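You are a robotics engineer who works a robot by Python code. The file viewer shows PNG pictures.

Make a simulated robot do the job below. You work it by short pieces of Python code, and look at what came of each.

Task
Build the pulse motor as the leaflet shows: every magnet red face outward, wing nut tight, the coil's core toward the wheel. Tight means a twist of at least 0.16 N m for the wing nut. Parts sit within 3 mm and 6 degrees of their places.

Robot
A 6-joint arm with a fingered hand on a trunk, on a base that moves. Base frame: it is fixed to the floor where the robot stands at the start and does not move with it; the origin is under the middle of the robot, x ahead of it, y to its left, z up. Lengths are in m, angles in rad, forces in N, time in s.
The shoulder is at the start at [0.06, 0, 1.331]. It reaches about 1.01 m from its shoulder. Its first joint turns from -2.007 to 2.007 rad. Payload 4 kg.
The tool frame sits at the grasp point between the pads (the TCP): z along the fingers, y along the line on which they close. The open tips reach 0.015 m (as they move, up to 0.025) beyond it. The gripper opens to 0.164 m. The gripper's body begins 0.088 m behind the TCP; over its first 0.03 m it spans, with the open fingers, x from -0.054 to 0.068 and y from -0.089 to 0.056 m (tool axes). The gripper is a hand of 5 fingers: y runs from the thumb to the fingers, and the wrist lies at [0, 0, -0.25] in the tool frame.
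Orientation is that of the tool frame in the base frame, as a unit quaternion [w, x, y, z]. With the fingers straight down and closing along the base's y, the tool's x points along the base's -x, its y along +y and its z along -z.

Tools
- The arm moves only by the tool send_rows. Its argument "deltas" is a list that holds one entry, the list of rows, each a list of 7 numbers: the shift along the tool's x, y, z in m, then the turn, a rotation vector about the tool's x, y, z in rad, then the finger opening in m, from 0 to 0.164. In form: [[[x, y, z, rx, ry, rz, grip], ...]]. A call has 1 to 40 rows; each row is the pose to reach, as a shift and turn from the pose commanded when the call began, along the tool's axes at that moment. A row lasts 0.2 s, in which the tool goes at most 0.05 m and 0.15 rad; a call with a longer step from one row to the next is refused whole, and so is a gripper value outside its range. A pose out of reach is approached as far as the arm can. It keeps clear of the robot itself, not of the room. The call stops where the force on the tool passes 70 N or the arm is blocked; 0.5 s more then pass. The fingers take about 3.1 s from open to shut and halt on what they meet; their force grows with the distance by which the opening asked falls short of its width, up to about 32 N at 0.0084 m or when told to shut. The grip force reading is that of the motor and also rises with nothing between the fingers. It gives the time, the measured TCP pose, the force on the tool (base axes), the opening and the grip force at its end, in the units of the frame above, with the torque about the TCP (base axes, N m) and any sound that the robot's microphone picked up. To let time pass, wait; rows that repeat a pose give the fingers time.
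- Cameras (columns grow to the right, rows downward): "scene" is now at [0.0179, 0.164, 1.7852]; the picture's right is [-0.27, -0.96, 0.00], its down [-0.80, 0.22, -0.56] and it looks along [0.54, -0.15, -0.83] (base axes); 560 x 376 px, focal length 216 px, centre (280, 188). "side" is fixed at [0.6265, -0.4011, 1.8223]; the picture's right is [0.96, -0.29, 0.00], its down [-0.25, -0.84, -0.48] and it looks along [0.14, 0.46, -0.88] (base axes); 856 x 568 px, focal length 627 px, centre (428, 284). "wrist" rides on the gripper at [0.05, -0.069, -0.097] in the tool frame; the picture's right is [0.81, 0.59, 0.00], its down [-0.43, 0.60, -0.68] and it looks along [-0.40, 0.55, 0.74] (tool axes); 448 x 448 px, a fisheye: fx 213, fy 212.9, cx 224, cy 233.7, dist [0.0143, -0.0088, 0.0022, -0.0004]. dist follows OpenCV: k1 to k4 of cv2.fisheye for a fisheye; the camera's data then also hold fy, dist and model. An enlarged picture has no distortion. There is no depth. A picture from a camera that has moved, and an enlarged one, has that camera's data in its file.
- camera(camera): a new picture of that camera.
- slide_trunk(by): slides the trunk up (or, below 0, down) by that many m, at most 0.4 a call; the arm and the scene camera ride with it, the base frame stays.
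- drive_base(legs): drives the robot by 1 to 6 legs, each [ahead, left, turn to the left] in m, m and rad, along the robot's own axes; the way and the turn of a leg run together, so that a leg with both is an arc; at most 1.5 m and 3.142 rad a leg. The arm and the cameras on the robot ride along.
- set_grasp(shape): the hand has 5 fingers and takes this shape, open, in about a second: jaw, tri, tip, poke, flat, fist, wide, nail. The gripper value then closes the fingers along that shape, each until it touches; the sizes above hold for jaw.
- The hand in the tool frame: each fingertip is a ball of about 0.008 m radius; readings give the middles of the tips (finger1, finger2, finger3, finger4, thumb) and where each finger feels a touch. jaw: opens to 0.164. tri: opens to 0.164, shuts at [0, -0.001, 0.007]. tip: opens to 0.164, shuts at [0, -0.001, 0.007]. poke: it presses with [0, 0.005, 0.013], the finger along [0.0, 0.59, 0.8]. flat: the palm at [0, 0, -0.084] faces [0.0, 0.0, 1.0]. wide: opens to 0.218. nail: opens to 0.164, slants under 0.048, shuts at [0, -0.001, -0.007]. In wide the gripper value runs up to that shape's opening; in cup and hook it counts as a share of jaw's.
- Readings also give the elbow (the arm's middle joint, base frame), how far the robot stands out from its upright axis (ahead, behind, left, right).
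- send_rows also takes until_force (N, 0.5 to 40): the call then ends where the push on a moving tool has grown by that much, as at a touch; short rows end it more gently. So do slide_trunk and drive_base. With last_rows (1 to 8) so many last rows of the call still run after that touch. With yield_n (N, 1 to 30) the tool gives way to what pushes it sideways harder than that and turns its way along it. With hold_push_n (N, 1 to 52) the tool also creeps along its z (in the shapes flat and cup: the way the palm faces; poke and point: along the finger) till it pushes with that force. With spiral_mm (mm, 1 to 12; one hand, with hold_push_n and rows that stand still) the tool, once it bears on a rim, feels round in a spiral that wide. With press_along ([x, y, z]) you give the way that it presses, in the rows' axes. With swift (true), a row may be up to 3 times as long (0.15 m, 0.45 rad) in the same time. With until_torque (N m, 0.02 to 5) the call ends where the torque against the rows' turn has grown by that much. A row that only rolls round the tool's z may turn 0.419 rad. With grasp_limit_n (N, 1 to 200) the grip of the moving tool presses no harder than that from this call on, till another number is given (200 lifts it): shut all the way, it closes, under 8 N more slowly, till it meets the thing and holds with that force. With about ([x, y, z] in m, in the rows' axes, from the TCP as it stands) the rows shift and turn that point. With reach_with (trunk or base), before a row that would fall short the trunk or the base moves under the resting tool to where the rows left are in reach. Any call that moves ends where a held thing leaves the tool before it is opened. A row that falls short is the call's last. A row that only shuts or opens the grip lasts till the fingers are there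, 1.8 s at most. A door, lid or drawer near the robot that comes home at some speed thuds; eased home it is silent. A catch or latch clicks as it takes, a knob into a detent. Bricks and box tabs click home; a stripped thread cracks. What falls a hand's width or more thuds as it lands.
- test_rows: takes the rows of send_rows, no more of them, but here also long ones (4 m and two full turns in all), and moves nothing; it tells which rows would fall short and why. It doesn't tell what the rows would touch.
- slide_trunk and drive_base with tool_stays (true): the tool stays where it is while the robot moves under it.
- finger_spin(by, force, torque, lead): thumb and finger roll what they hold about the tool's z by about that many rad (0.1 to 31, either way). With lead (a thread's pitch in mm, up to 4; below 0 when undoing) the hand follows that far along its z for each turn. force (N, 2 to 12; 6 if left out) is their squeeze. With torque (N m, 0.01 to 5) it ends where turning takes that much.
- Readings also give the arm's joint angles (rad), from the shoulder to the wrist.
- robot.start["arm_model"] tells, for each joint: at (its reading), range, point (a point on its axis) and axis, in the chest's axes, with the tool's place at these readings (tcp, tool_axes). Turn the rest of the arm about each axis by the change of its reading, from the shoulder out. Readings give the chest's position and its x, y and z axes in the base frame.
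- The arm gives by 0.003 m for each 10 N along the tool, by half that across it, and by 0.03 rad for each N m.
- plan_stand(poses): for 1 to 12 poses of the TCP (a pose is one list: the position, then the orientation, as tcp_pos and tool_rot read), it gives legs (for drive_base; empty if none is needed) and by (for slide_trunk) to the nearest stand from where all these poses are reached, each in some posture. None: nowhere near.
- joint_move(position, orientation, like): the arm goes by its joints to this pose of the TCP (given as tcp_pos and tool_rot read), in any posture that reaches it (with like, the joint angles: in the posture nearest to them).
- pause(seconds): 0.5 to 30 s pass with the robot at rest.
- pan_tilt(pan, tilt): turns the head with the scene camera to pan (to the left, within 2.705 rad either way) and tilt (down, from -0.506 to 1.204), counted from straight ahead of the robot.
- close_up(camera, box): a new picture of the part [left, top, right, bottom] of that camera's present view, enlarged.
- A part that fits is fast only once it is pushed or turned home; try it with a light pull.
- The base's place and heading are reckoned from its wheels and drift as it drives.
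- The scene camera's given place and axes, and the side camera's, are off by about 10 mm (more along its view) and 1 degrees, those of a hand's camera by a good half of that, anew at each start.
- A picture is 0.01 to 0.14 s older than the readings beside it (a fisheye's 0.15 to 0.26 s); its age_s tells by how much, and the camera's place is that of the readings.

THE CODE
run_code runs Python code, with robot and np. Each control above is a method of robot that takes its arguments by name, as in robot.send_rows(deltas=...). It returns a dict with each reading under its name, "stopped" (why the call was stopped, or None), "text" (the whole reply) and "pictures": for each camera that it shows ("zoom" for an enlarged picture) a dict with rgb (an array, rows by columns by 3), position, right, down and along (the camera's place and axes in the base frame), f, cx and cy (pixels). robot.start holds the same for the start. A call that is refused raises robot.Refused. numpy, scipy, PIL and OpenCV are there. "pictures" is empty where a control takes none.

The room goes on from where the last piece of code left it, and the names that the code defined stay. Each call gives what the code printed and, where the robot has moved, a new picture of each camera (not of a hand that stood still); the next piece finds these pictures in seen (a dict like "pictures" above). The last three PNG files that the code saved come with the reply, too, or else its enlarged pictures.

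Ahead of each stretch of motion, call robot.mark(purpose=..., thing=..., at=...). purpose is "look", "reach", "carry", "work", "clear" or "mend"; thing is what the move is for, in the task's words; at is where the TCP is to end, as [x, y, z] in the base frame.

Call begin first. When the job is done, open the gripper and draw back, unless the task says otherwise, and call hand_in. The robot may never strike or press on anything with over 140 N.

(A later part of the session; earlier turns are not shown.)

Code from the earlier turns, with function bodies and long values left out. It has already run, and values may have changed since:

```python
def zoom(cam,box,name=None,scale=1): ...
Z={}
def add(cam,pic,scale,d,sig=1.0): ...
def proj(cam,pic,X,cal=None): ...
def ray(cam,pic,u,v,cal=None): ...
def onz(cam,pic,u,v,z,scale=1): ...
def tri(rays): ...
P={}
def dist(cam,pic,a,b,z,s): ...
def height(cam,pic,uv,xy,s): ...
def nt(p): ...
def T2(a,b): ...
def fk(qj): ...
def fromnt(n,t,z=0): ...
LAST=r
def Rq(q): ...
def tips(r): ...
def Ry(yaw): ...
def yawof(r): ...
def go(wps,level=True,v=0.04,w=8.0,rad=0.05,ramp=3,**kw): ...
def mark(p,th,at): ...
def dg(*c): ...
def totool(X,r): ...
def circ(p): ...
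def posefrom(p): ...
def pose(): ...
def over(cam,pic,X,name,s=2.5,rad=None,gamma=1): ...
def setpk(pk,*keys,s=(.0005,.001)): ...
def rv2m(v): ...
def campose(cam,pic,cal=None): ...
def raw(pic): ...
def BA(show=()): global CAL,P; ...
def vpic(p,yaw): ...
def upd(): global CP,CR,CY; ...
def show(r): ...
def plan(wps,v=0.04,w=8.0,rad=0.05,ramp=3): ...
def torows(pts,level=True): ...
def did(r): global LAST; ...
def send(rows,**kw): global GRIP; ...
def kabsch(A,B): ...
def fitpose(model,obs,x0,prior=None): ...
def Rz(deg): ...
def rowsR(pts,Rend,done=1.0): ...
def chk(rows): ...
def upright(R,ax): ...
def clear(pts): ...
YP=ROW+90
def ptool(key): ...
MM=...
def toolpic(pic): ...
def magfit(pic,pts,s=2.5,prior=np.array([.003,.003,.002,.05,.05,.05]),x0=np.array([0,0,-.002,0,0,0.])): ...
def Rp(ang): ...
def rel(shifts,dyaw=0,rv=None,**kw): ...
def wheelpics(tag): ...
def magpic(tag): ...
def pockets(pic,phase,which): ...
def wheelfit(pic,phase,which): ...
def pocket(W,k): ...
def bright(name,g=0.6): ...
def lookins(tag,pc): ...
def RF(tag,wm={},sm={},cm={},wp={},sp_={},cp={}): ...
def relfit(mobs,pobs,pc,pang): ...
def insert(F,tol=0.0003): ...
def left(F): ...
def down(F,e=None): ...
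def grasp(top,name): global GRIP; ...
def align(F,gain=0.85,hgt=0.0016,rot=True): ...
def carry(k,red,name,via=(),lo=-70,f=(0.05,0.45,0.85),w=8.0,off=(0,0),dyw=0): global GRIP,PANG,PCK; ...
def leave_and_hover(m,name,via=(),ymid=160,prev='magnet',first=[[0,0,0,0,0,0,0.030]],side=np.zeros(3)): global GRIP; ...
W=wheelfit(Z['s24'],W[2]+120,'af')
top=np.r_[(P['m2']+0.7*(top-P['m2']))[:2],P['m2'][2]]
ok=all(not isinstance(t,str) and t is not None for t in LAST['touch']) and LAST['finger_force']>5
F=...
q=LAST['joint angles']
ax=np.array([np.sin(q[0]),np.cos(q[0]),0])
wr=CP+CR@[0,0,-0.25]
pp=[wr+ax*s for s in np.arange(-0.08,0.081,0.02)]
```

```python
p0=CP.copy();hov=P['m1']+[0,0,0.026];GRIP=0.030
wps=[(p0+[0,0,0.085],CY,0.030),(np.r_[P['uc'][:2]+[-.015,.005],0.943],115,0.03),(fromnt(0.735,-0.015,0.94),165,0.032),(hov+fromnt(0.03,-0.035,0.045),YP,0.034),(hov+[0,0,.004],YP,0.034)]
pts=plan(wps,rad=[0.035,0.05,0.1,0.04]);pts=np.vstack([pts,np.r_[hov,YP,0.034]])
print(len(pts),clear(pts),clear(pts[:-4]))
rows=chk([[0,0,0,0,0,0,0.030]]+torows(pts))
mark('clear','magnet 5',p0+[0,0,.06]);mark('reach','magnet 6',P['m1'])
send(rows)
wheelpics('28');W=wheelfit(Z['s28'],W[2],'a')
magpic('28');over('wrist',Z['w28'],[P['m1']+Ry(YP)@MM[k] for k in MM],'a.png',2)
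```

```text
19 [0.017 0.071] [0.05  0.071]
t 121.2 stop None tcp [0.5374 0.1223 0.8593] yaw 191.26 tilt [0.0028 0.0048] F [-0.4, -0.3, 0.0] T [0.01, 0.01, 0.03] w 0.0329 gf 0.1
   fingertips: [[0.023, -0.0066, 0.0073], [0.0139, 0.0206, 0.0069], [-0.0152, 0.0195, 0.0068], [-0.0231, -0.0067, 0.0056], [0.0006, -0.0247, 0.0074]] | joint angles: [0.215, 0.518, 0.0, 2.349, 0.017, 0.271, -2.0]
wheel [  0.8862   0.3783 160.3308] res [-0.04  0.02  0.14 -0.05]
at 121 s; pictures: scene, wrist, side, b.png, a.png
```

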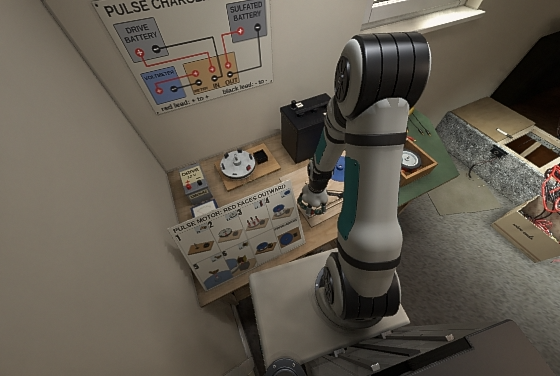

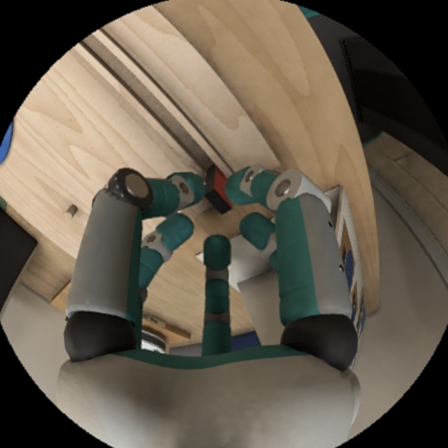

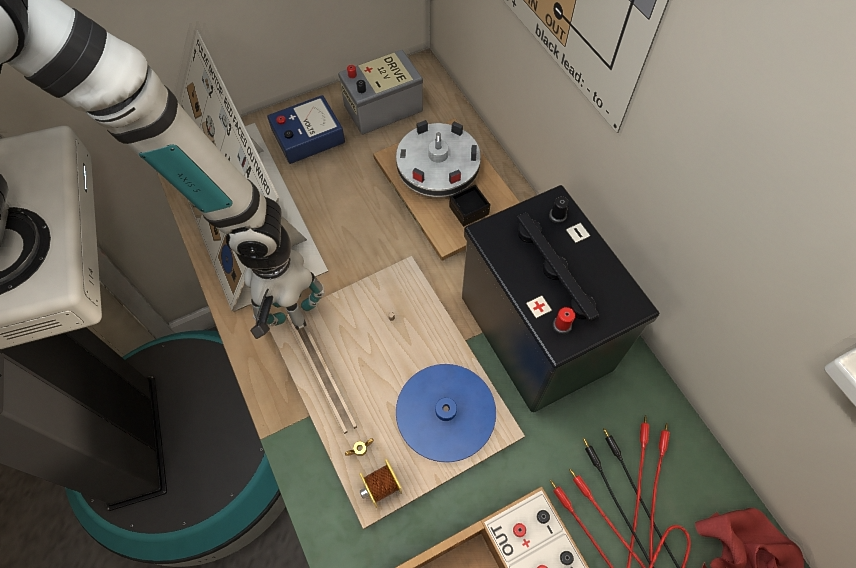

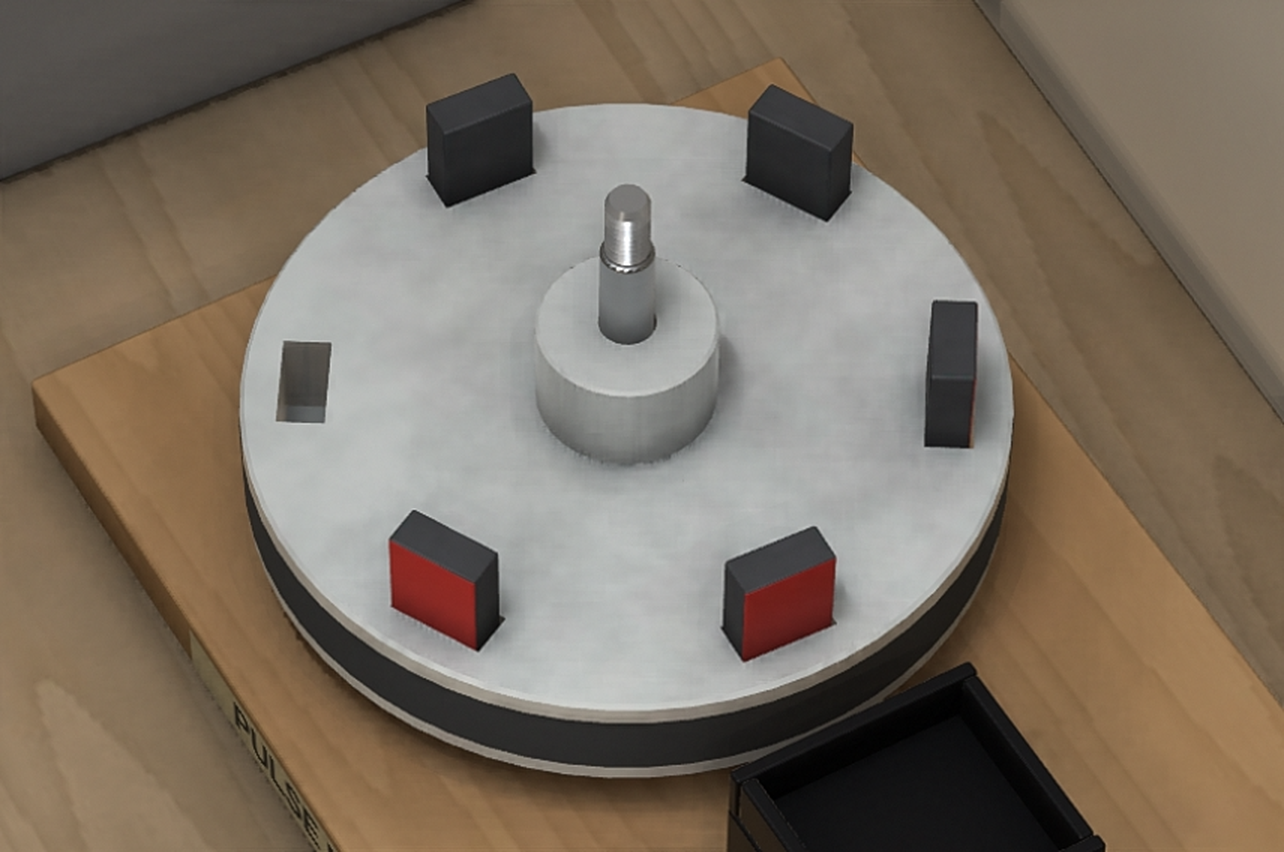

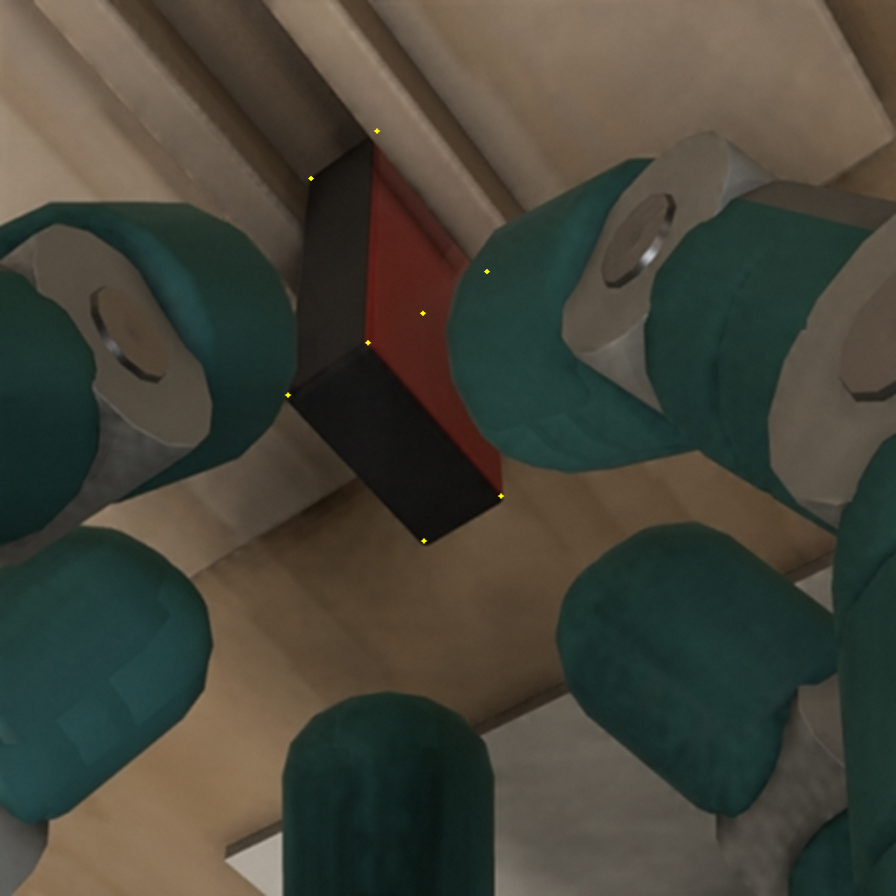

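```python
W[2]=160.0
grasp(P['m1'],'magnet 6')
ok=all(not isinstance(t,str) and t is not None for t in LAST['touch']) and LAST['finger_force']>5
if ok:
    GRIP=0.0
    pc,yw=pocket(W,'a');PCK,PANG=pc,yw
    tgt=pc+[0,0,CP[2]-0.7905+0.0065]
    wps=[(CP+[0,0,0.04],YP,0),(CP+fromnt(0.06,-0.035,0.08),YP-3,0),(fromnt(0.735,-0.015,0.935),180,0),(tgt+[0,0,0.045],yw+1,0),(tgt+[0,0,0.006],yw,0)]
    pts=plan(wps,rad=[0.02,0.04,0.1,0.025]);pts=np.vstack([pts]+[np.r_[tgt+[0,0,z],yw,0] for z in (0.002,0,0)])
    print(len(pts),clear(pts[:2]),clear(pts[2:]));print(pts[:4])
    mark('carry','magnet 6',tgt-[0,0,.028])
    send(chk(torows(pts,level=False)))
    lookins('29',PCK)
```

```text
t 124.4 stop None tcp [0.5375 0.125  0.8302] yaw 191.70 tilt [-0.0007 -0.0059] F [-0.8, -0.6, 0.6] T [0.01, -0.01, -0.01] w 0.0174 gf 8.1
   mean force: [-0.08, -0.12, 0.17] | fingertips: [[0.0115, -0.0027, 0.0064], [0.0107, 0.0123, 0.0053], [-0.0105, 0.0117, 0.0052], [-0.0109, -0.0021, 0.0065], [-0.0004, -0.0175, 0.0061]] | touch: [[0.0052, -0.0017, 0.0053], [0.0048, 0.0096, 0.0061], [-0.0043, 0.0102, 0.0068], [-0.0055, -0.0029, 0.0063], [-0.0005, -0.0124, 0.0061]] | joint angles: [0.201, 0.607, 0.0, 2.325, -0.023, 0.208, -1.955]
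19 [0.019 0.223] [0.035 0.07 ]
[[  0.5375   0.125    0.8431 191.6041   0.    ]
 [  0.5418   0.1236   0.8681 191.2432   0.    ]
 [  0.5711   0.1139   0.8906 189.8754   0.    ]
 [  0.6053   0.1087   0.9075 188.0716   0.    ]]
t 128.9 stop None tcp [0.8195 0.4023 0.887 ] yaw 159.83 tilt [-0.0048  0.0014] F [0.7, -0.7, 0.4] T [0.01, -0.01, 0.0] w 0.0162 gf 8.9
   fingertips: [[0.0098, -0.0049, 0.0062], [0.0094, 0.0117, 0.0059], [-0.0105, 0.0117, 0.0052], [-0.011, -0.0029, 0.0063], [-0.0004, -0.0175, 0.0061]] | touch: [[0.0053, -0.0037, 0.0061], [0.0039, 0.0089, 0.006], [-0.0062, 0.0093, 0.0061], [-0.0057, -0.0031, 0.0069], [-0.0006, -0.0123, 0.0065]] | joint angles: [-0.314, 1.007, 0.0, 1.223, 0.003, 0.913, -0.909]
at 129 s; pictures: scene, wrist, side, a.png, b.png, c.png
```

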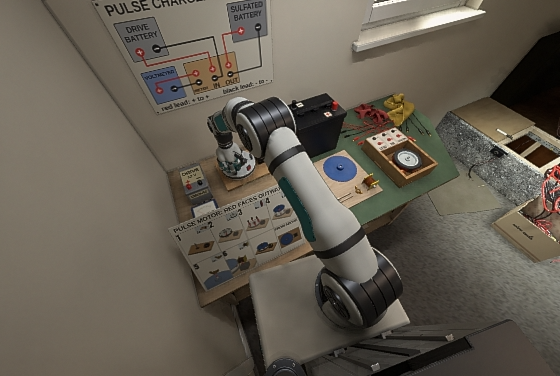

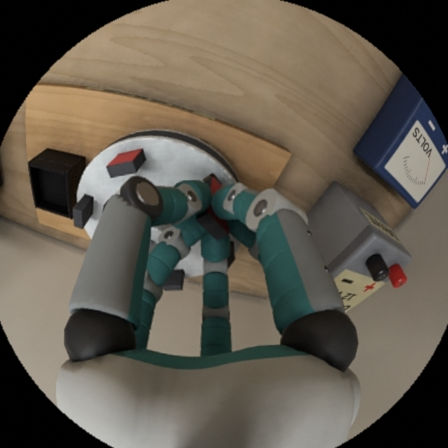

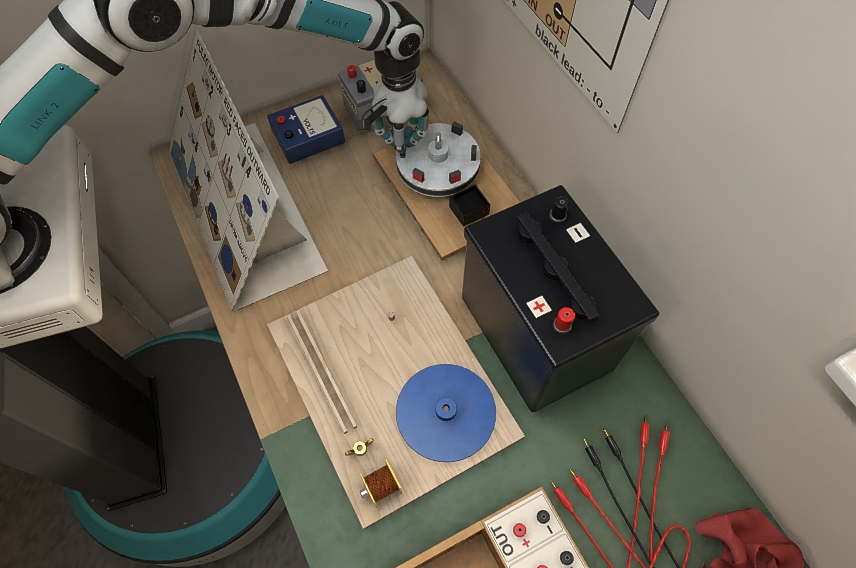

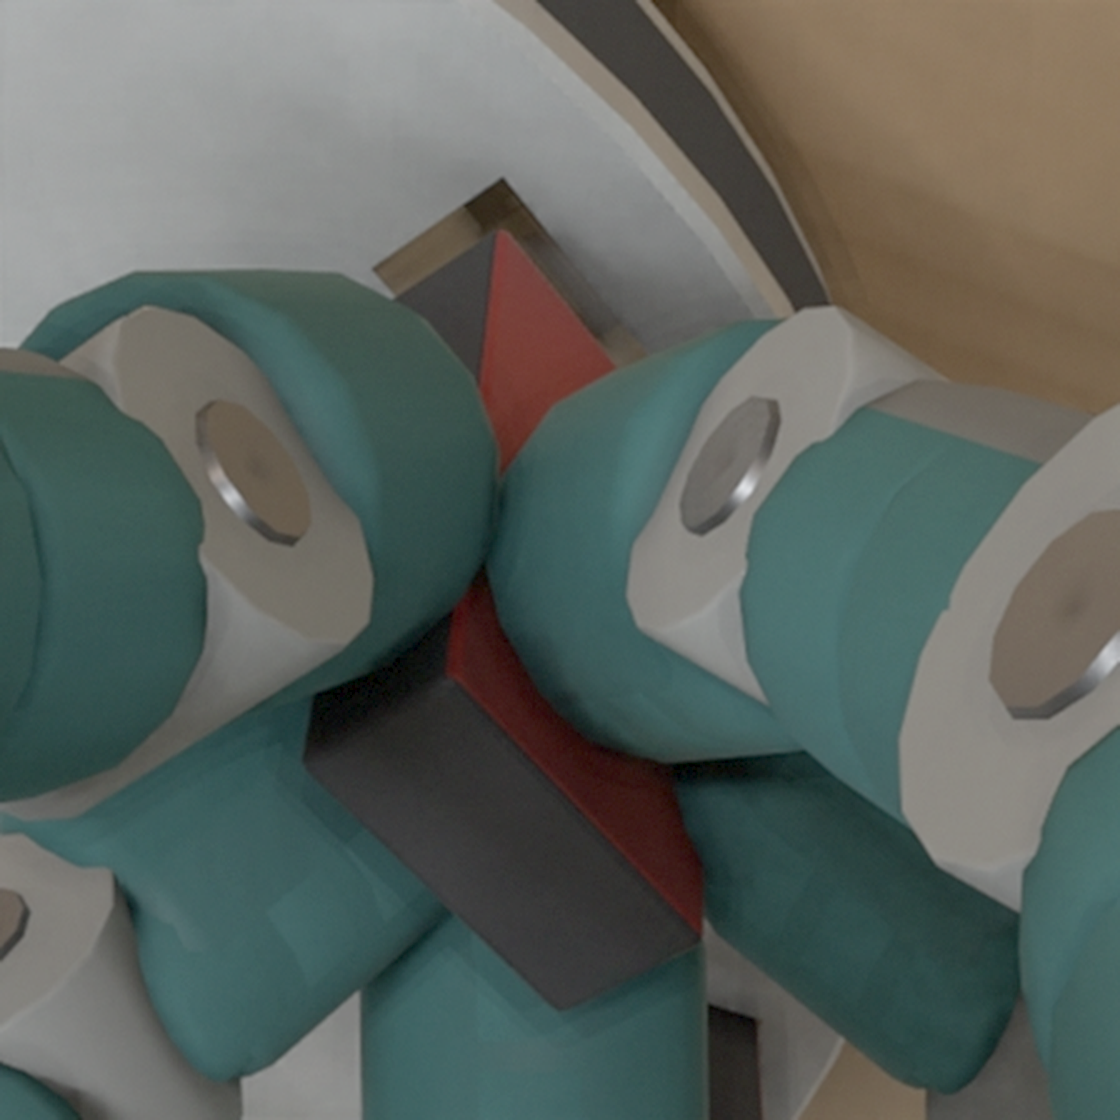

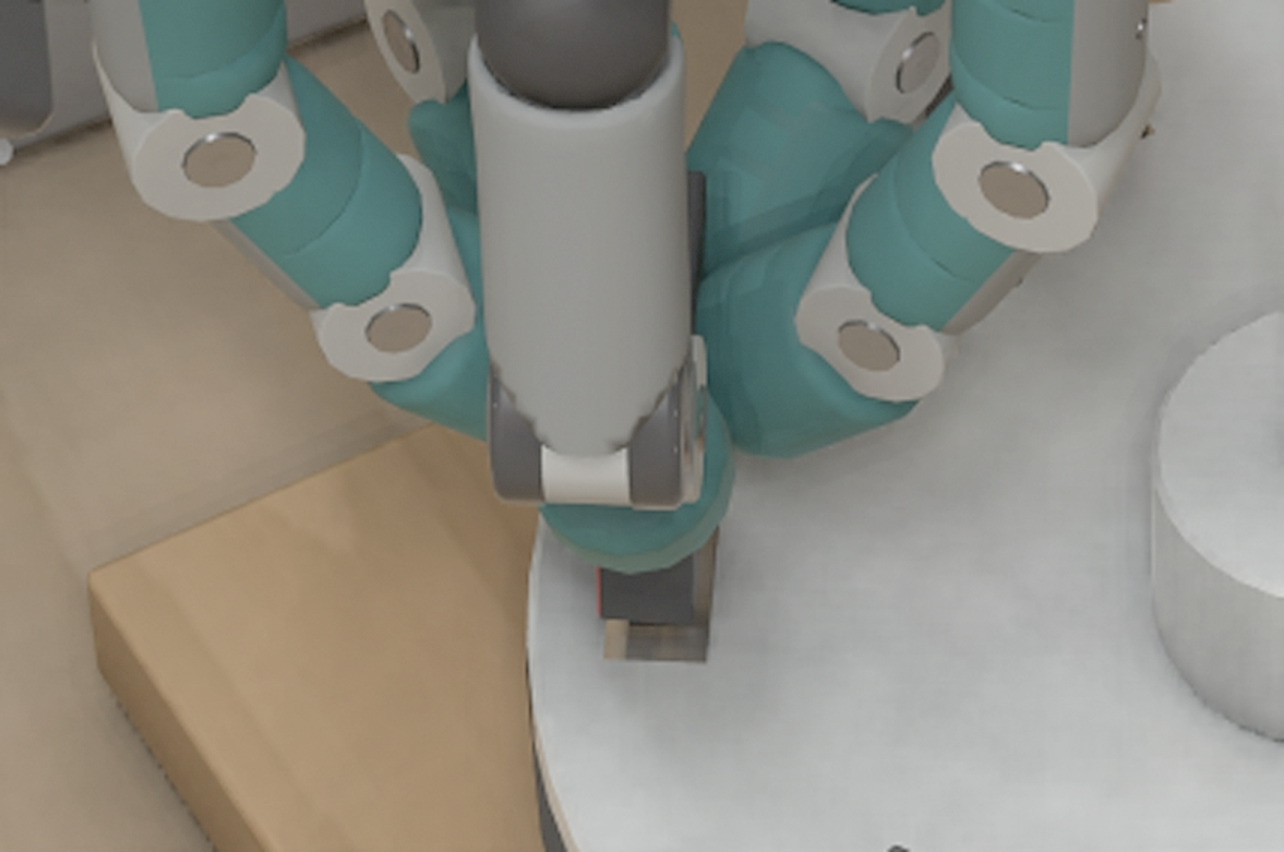

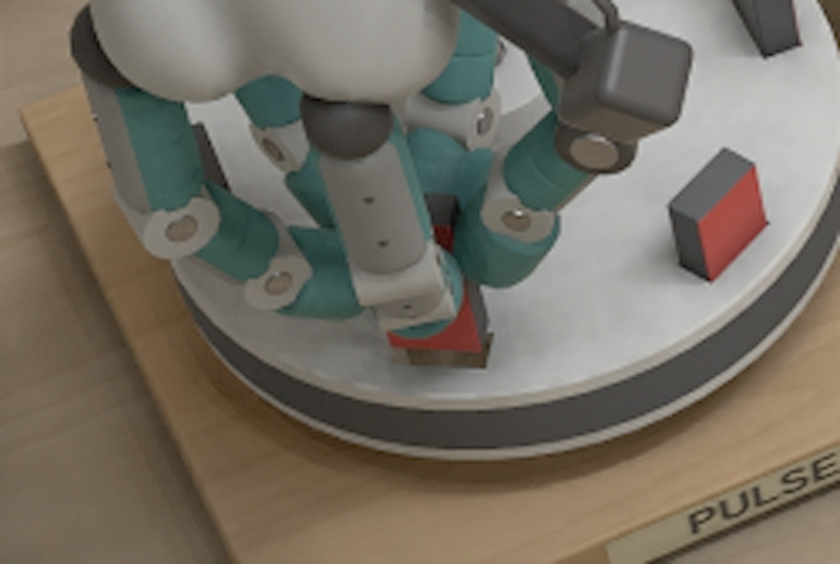

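```python
F=RF('29',{'t+-':(452,675),'t--':(303,759),'t-+':(562,1013),'t++':(703,938),'b+-':(501,228)},{'b+-':(600,618),'b--':(693,624),'t-+':(706,172)},{'b++':(390,347),'b+-':(481,353),'b--':(487,321),'t--':(458,195)},
 {'+-':(503,177),'--':(371,269)},{'+-':(603,658),'--':(707,662)},{'+-':(486,369),'--':(494,334)})
print(F['bt'])
```

```text
res [-0.2  0.   0.   1.  -0.8 -1.3  0.   0.5  0.5 -0.2  1.1 -0.7 -0.6 -1.  -0.9  1.4  0.8  0.1 -0.4 -0.8  1.   0.2 -1.5  1.3 -0.   0.1  0.8 -0.2  1.   0.2 -0.7
  0.   0.1 -0.3  0.  -0.7]
x mm [ 0.2 -1.2  1.  17.7 20.7 -5.2 -0.1 -0.3 -1.6  0.1  0.5 -0.5  0.   0.2  0.1  0.1]
bottom-pocket base [-0.72 -0.36  6.33] +- [0.16 0.16 0.24] pocket axes [ 0.55 -0.59 -6.33] axis tilt [-0.0255  0.0191] dyaw 0.37 +- 0.29
[ 0.0004 -0.0011  0.0395]
at 129 s; pictures: none, as the robot has not moved
```

```python
e=align(F,gain=0.9,hgt=0.003)
if np.linalg.norm(e[:2])>0.0008: e=align(F,gain=0.7,hgt=0.0017,rot=False)
if np.linalg.norm(e[:2])<0.0009: dep=down(F,e*0.7)
if left(F)[2]<0.02: lookins('30',PCK)
```

```text
t 129.6 stop None tcp [0.8196 0.4022 0.8829] yaw 160.15 tilt [ 0.0204 -0.0212] F [-0.4, 0.4, -1.1] T [0.01, -0.01, -0.03] w 0.0162 gf 7.9
   fingertips: [[0.0098, -0.0049, 0.0062], [0.0094, 0.0117, 0.0059], [-0.0105, 0.0117, 0.0052], [-0.011, -0.0029, 0.0063], [-0.0004, -0.0175, 0.0061]] | touch: [[0.0051, -0.0037, 0.0076], [0.0037, 0.0102, 0.0057], [-0.006, 0.009, 0.006], [-0.006, -0.0029, 0.007], [0.0005, -0.013, 0.0064]] | joint angles: [-0.326, 1.002, 0.0, 1.244, -0.033, 0.883, -0.88]
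   moved mm [ 0.08 -0.11 -4.16]
   left mm [-0.36  1.37 -2.18] pocket axes [0.81 1.16 2.18]
t 130.3 stop None tcp [0.8177 0.4046 0.8833] yaw 160.11 tilt [ 0.0177 -0.0227] F [0.3, -0.3, -0.8] T [0.0, -0.02, 0.0] w 0.0162 gf 8.1
   fingertips: [[0.0098, -0.0049, 0.0062], [0.0094, 0.0117, 0.0059], [-0.0105, 0.0117, 0.0052], [-0.011, -0.0029, 0.0063], [-0.0004, -0.0175, 0.0061]] | touch: [[0.0048, -0.0045, 0.0071], [0.0049, 0.0093, 0.0057], [-0.006, 0.0082, 0.0059], [-0.006, -0.0033, 0.0073], [-0.0004, -0.0126, 0.0061]] | joint angles: [-0.328, 1.004, 0.0, 1.243, -0.033, 0.883, -0.878]
   moved mm [-1.93  2.41  0.44]
   left mm [ 1.67 -0.99 -2.63] pocket axes [-1.91 -0.35  2.63]
at 130 s; pictures: scene, wrist, side, a.png, b.png, c.png
```

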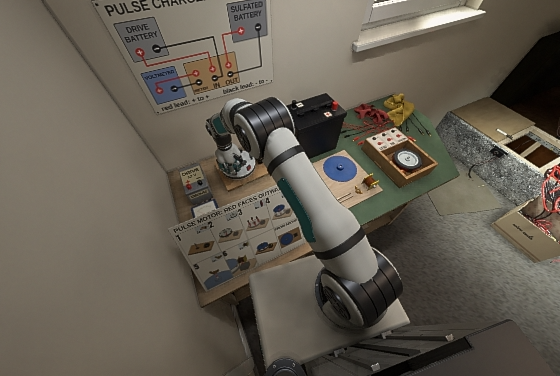

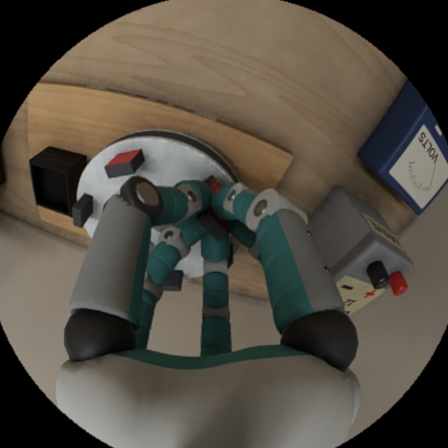

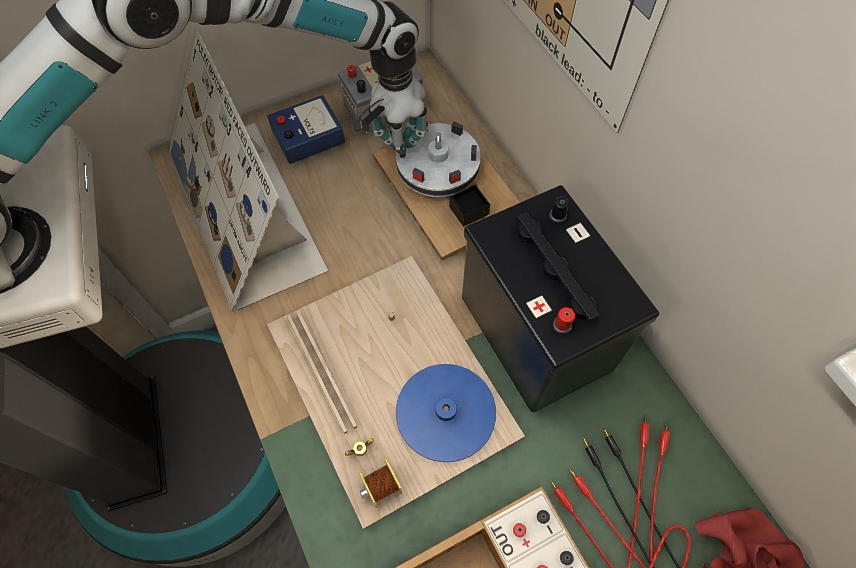

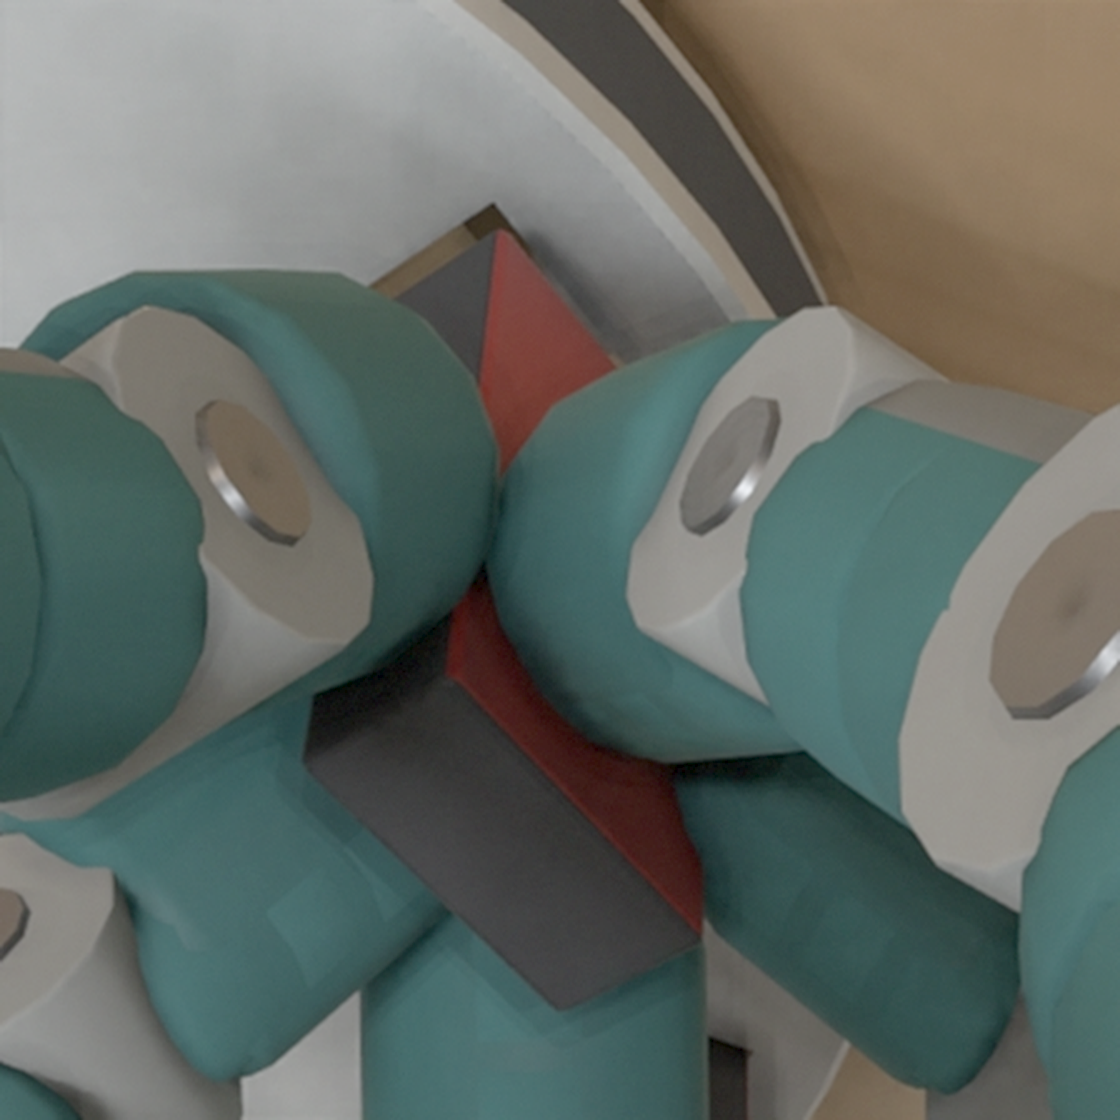

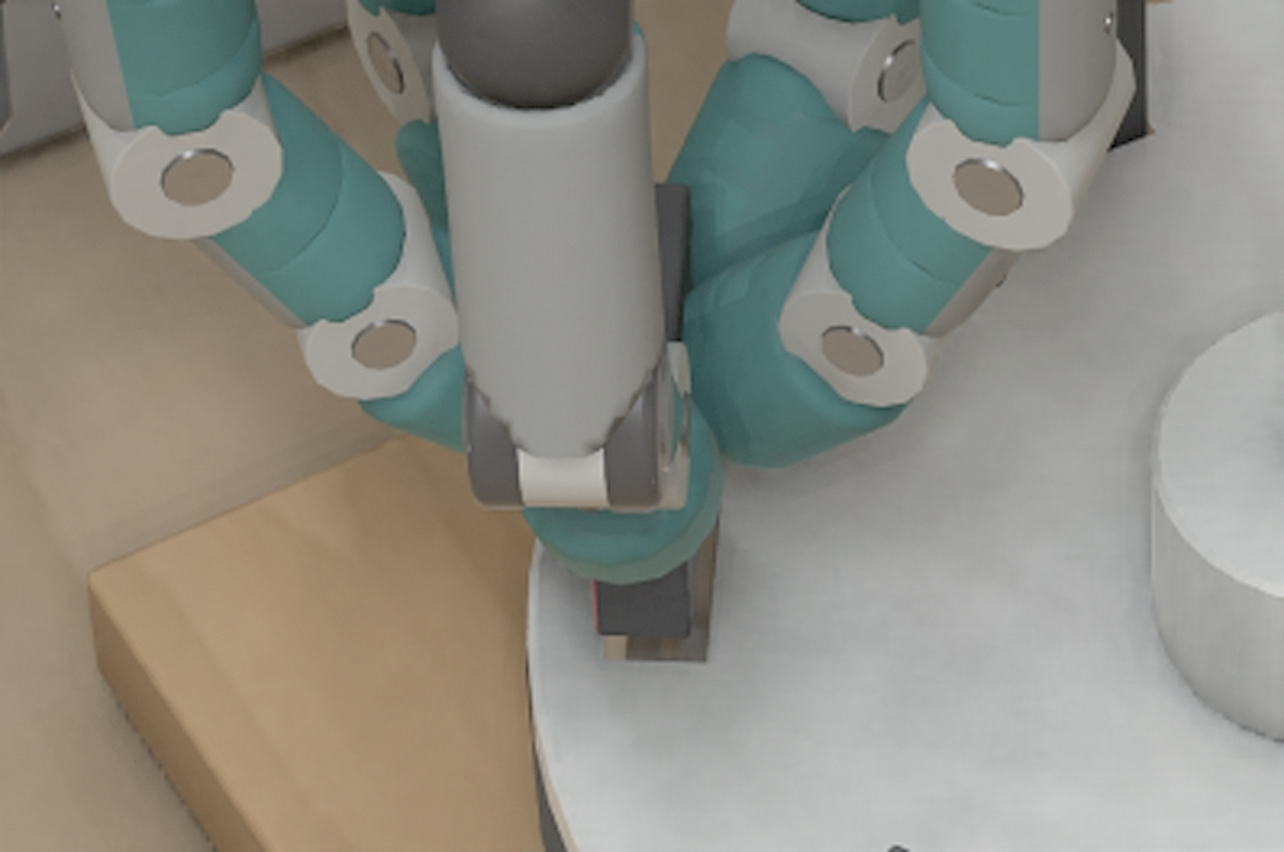

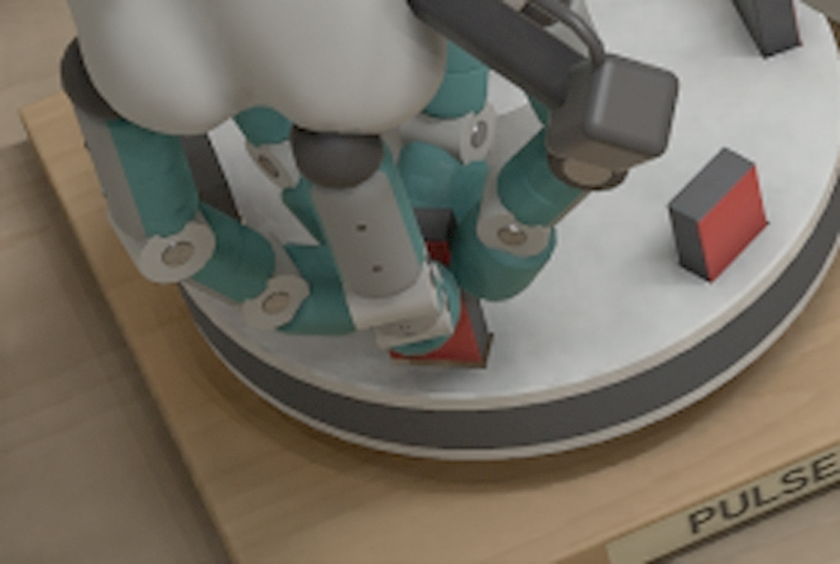

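```python
F=RF('30',{'t+-':(452,675),'t--':(303,759),'t-+':(562,1013),'t++':(703,938),'b+-':(501,228)},{'b+-':(597,633),'b--':(690,638),'t-+':(690,185)},{'b++':(391,358),'b+-':(481,363),'b--':(487,331),'t--':(453,210)},
 {'+-':(494,202)},{'+-':(603,658),'--':(707,662)},{'+-':(486,369),'--':(494,334)})
```

```text
res [-0.1  0.1  0.2  1.  -0.9 -1.3 -0.1  0.5  0.8  0.1  1.2  0.2 -0.7 -0.8 -1.   1.   0.4  0.3 -0.2 -0.7  0.8 -0.2 -0.6  0.7  0.  -0.6  1.  -0.1 -0.6 -0.3 -0.2
  0.  -0.2 -0.4]
x mm [ 0.9 -1.8  1.5 18.4 20.9 -6.1 -0.1 -0.2 -2.   0.7 -0.3 -0.  -0.1  0.3  0.1  0.2]
bottom-pocket base [-1.06  0.2   3.14] +- [0.16 0.18 0.25] pocket axes [ 1.06 -0.17 -3.14] axis tilt [-0.0033 -0.0043] dyaw 0.13 +- 0.29
at 130 s; pictures: none, as the robot has not moved
```

```python
rel([[0.0009,-0.0003,-z] for z in (0.0008,0.002,0.005,0.008,0.013,0.018,0.022,0.025,0.0275,0.030)],until_force=3.0)
print(left(F)*1000)
if left(F)[2]<0.02: lookins('31',PCK)
```

```text
t 133.0 stop stopped in row 10: the force on the tool changed by as much as was asked; the commanded pose now lies on the row's line, as far along as the tool got tcp [0.8194 0.4041 0.8571] yaw 160.16 tilt [ 0.019  -0.0218] F [0.5, 0.3, 2.0] T [0.03, -0.05, 0.0] w 0.0166 gf 11.2
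   fingertips: [[0.0105, -0.0043, 0.0062], [0.0094, 0.0117, 0.0059], [-0.0105, 0.0117, 0.0052], [-0.011, -0.0029, 0.0063], [-0.0004, -0.0175, 0.0061]] | touch: [[0.0049, -0.0035, 0.0075], [0.0053, 0.0082, 0.0057], [-0.0049, 0.0083, 0.0057], [-0.005, -0.0022, 0.007], [-0.0004, -0.0122, 0.0058]] | joint angles: [-0.326, 1.056, 0.0, 1.216, -0.035, 0.857, -0.878] | stopped in row 10: the force on the tool changed by as much as was asked; the commanded pose now lies on the row's line, as far along as the tool got
   moved mm [  1.69  -0.47 -26.17]
[-0.6888  0.2294 23.0249]
at 133 s; pictures: scene, wrist, side
```

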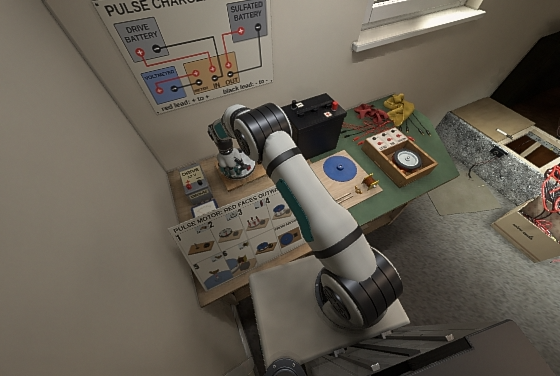

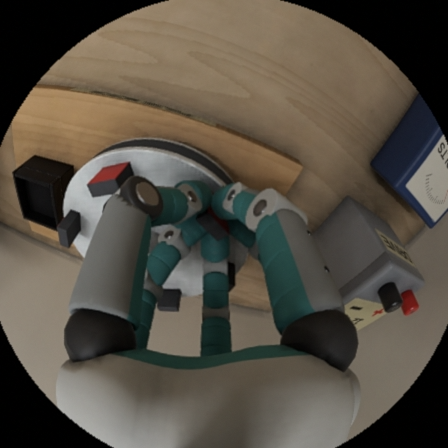

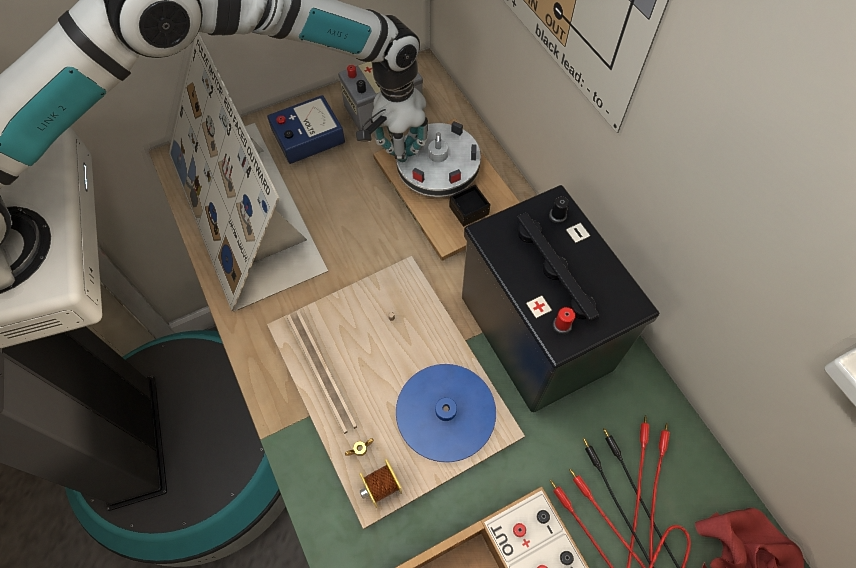

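```python
p0=CP.copy();hov=P['bh']+[0,0,0.030];GRIP=0.030
wps=[(p0+[0,0,0.085],CY,0.030),(fromnt(0.72,-0.01,0.94),160,0.045),(hov+fromnt(-0.003,0.02,0.05),160,0.058),(hov+[0,0,.004],160,0.058)]
pts=plan(wps,rad=[0.035,0.1,0.04]);pts=np.vstack([pts,np.r_[hov,160,0.058],np.r_[hov,160,0.058]])
print(len(pts),clear(pts))
rows=chk([[0,0,0,0,0,0,0.030]]+torows(pts))
mark('clear','magnet 6',p0+[0,0,.06]);mark('reach','blue cover',P['bh'])
send(rows)
wheelpics('32')
Z['c32']=zoom('scene',[208,138,288,194],'c.png',2)
Z['w32']=zoom('wrist',[170,150,280,260]);over('wrist',Z['w32'],[P['bh']],'a.png',2,gamma=.7)
```

```text
21 [0.077 0.041]
t 139.2 stop None tcp [ 0.7456 -0.1149  0.8373] yaw 160.25 tilt [-0.002   0.0016] F [-0.8, -0.3, 0.6] T [0.01, 0.0, 0.0] w 0.0586 gf 0.1
   fingertips: [[0.035, -0.0115, 0.007], [0.0224, 0.0296, 0.0074], [-0.022, 0.0299, 0.0069], [-0.0345, -0.012, 0.0067], [0.0005, -0.037, 0.0061]] | joint angles: [0.51, 1.037, 0.0, 1.318, 0.003, 0.787, -1.74]
at 139 s; pictures: scene, wrist, side, b.png, c.png, a.png
```

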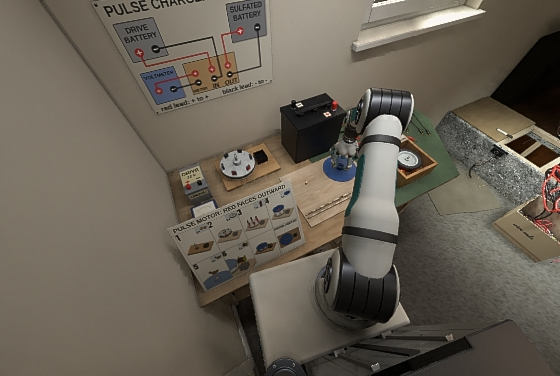

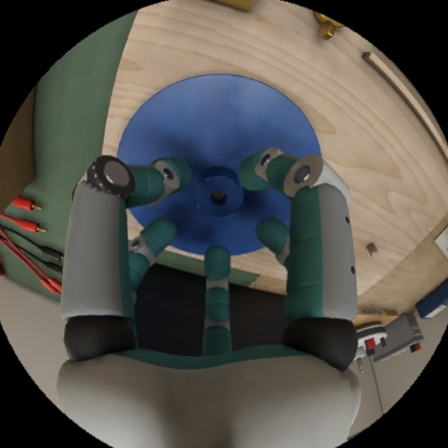

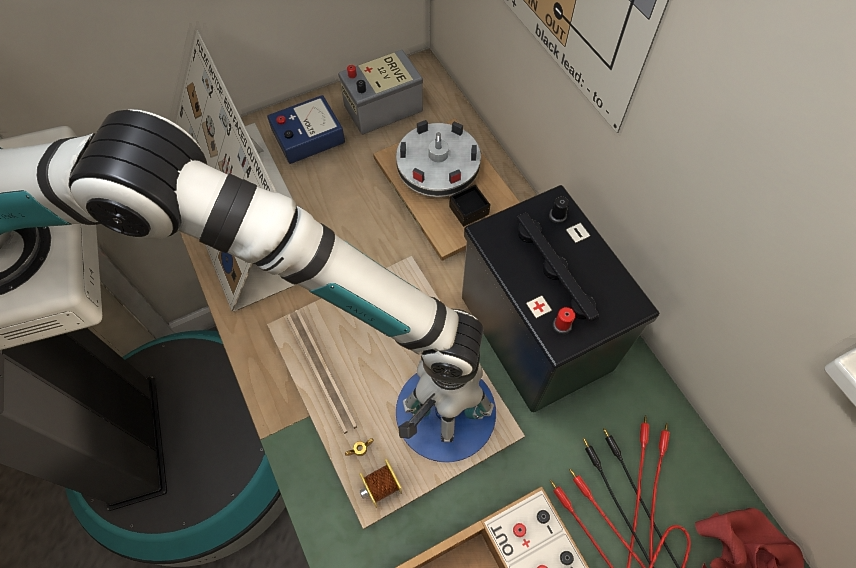

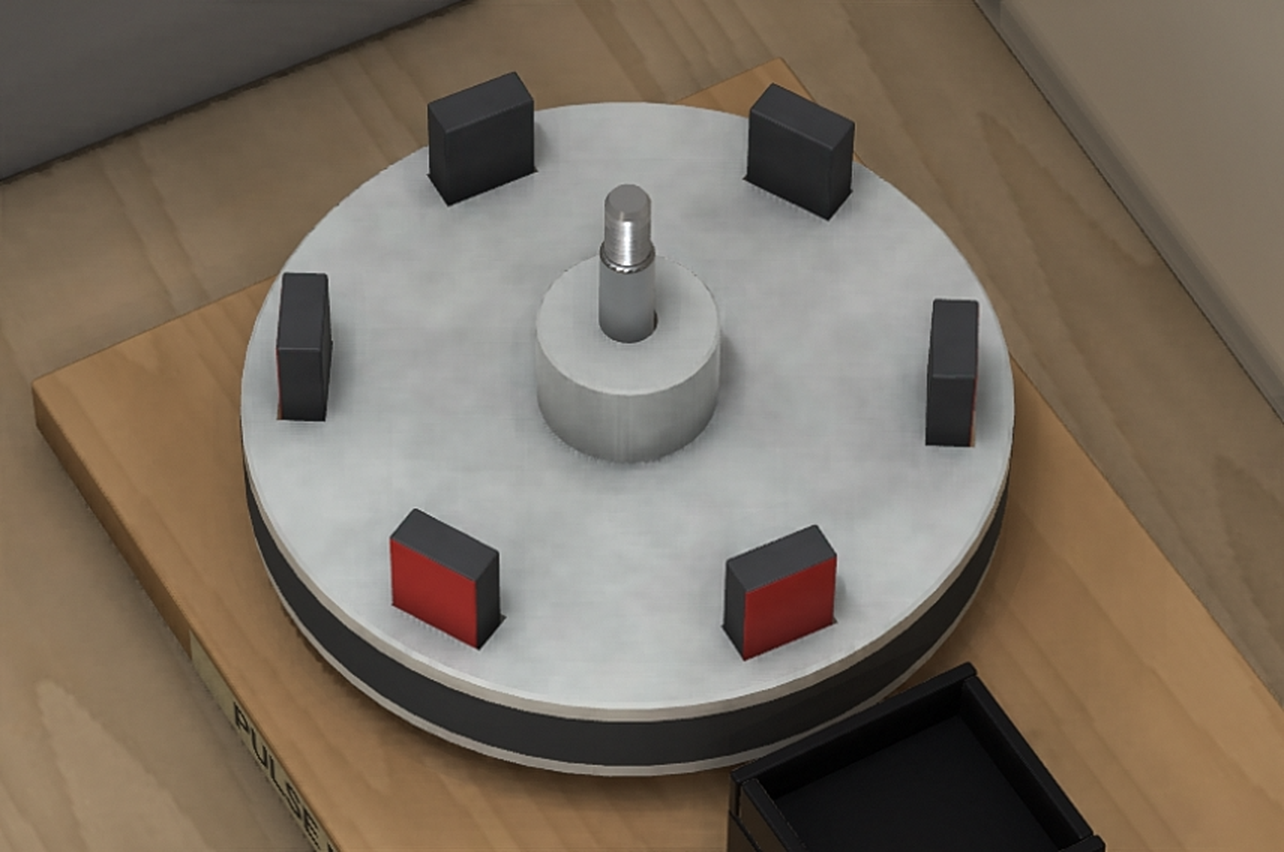

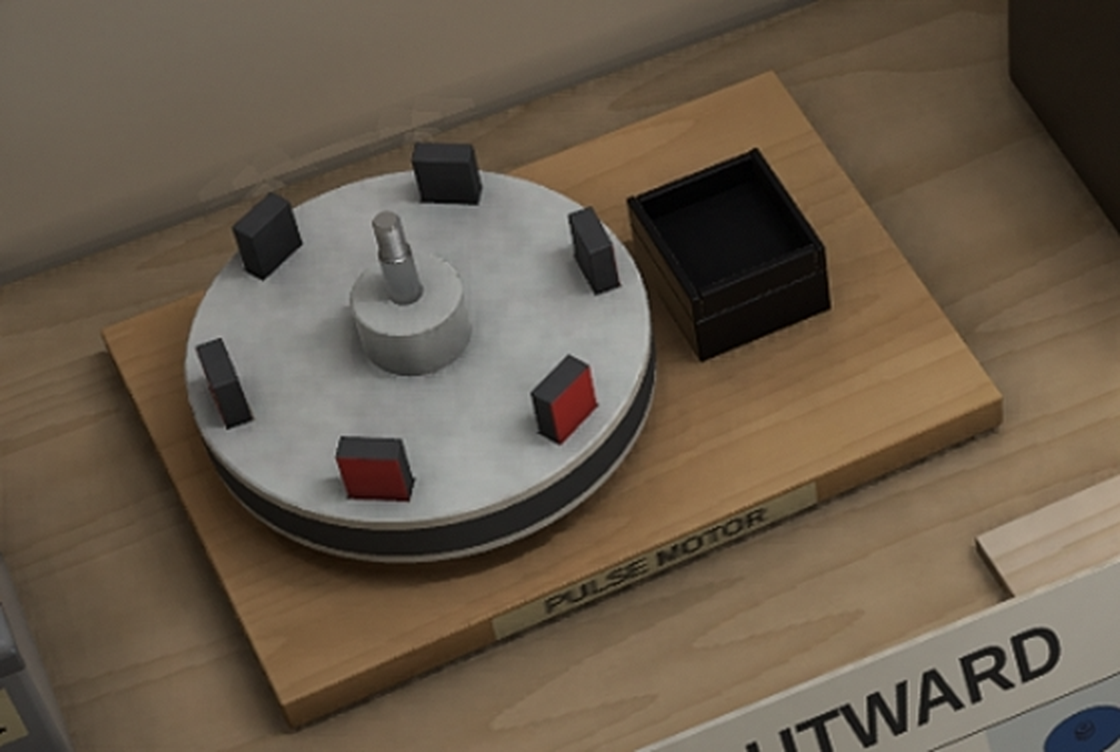

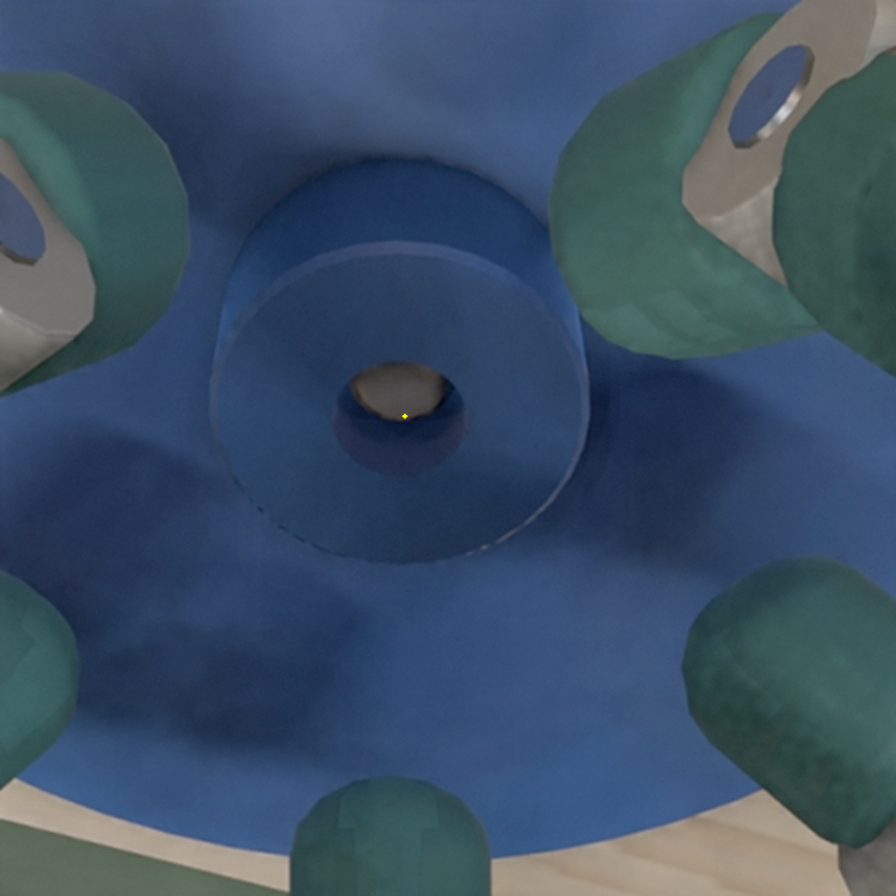

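```python
for a,b in [((481,102),(219,363)),((801,117),(262,216)),((954,338),(444,153)),((781,559),(589,228)),((445,545),(560,380)),((304,311),(371,448))]:
    X=tri([ray('side',Z['s32'],a[0]/1.5,a[1]/1.5),ray('scene',Z['c32'],b[0]/2,b[1]/2)]);print(X)
hb=onz('wrist',Z['w32'],400,417,P['bh'][2],2);print(hb-P['bh'])
e=onz('wrist',Z['w32'],400,241,P['bh'][2],2);print('hub r',np.linalg.norm(e-hb),'disc top',height('wrist',Z['w32'],(400,157),e,2))
tgt=np.r_[(hb[:2]+P['bh'][:2])/2,0.8105]
mark('reach','blue cover',tgt)
pts=plan([(tgt,160,0.050)],v=0.012,ramp=2)
pts=np.vstack([pts]+[np.r_[tgt,160,0.0]]*3)
send(torows(pts),grasp_limit_n=22)
print(circ(LAST['touch']))
Z['w33']=zoom('wrist',[110,80,330,290],'a.png',2.5);bright('a.png',.7)
```

```text
[0.874  0.4475 0.8635]
[0.9403 0.4226 0.8631]
[0.9514 0.3526 0.8638]
[0.8977 0.308  0.8635]
[0.831  0.3328 0.8627]
[0.82   0.402  0.8633]
[ 0.0003 -0.0003  0.    ]
hub r 0.017872549579761175 disc top 0.7945415005782085
t 141.9 stop None tcp [ 0.7429 -0.1136  0.8105] yaw 159.76 tilt [0.0023 0.0014] F [-0.2, 0.1, 0.7] T [0.02, -0.03, -0.04] w 0.0321 gf 21.7
   mean force: [-0.05, -0.02, 0.56] | fingertips: [[0.0204, -0.0069, 0.0055], [0.013, 0.0179, 0.0059], [-0.0125, 0.0178, 0.0061], [-0.0208, -0.0059, 0.0065], [0.0007, -0.0227, 0.0062]] | touch: [[0.0168, -0.006, 0.0061], [0.0103, 0.0133, 0.007], [-0.0103, 0.0143, 0.0058], [-0.0174, -0.0052, 0.0059], [-0.0017, -0.0186, 0.0061]] | joint angles: [0.511, 1.082, 0.0, 1.309, 0.005, 0.749, -1.737]
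(array([-0.0003, -0.0008]), np.float64(0.017827103815303245))
at 142 s; pictures: scene, wrist, side, a.png
```

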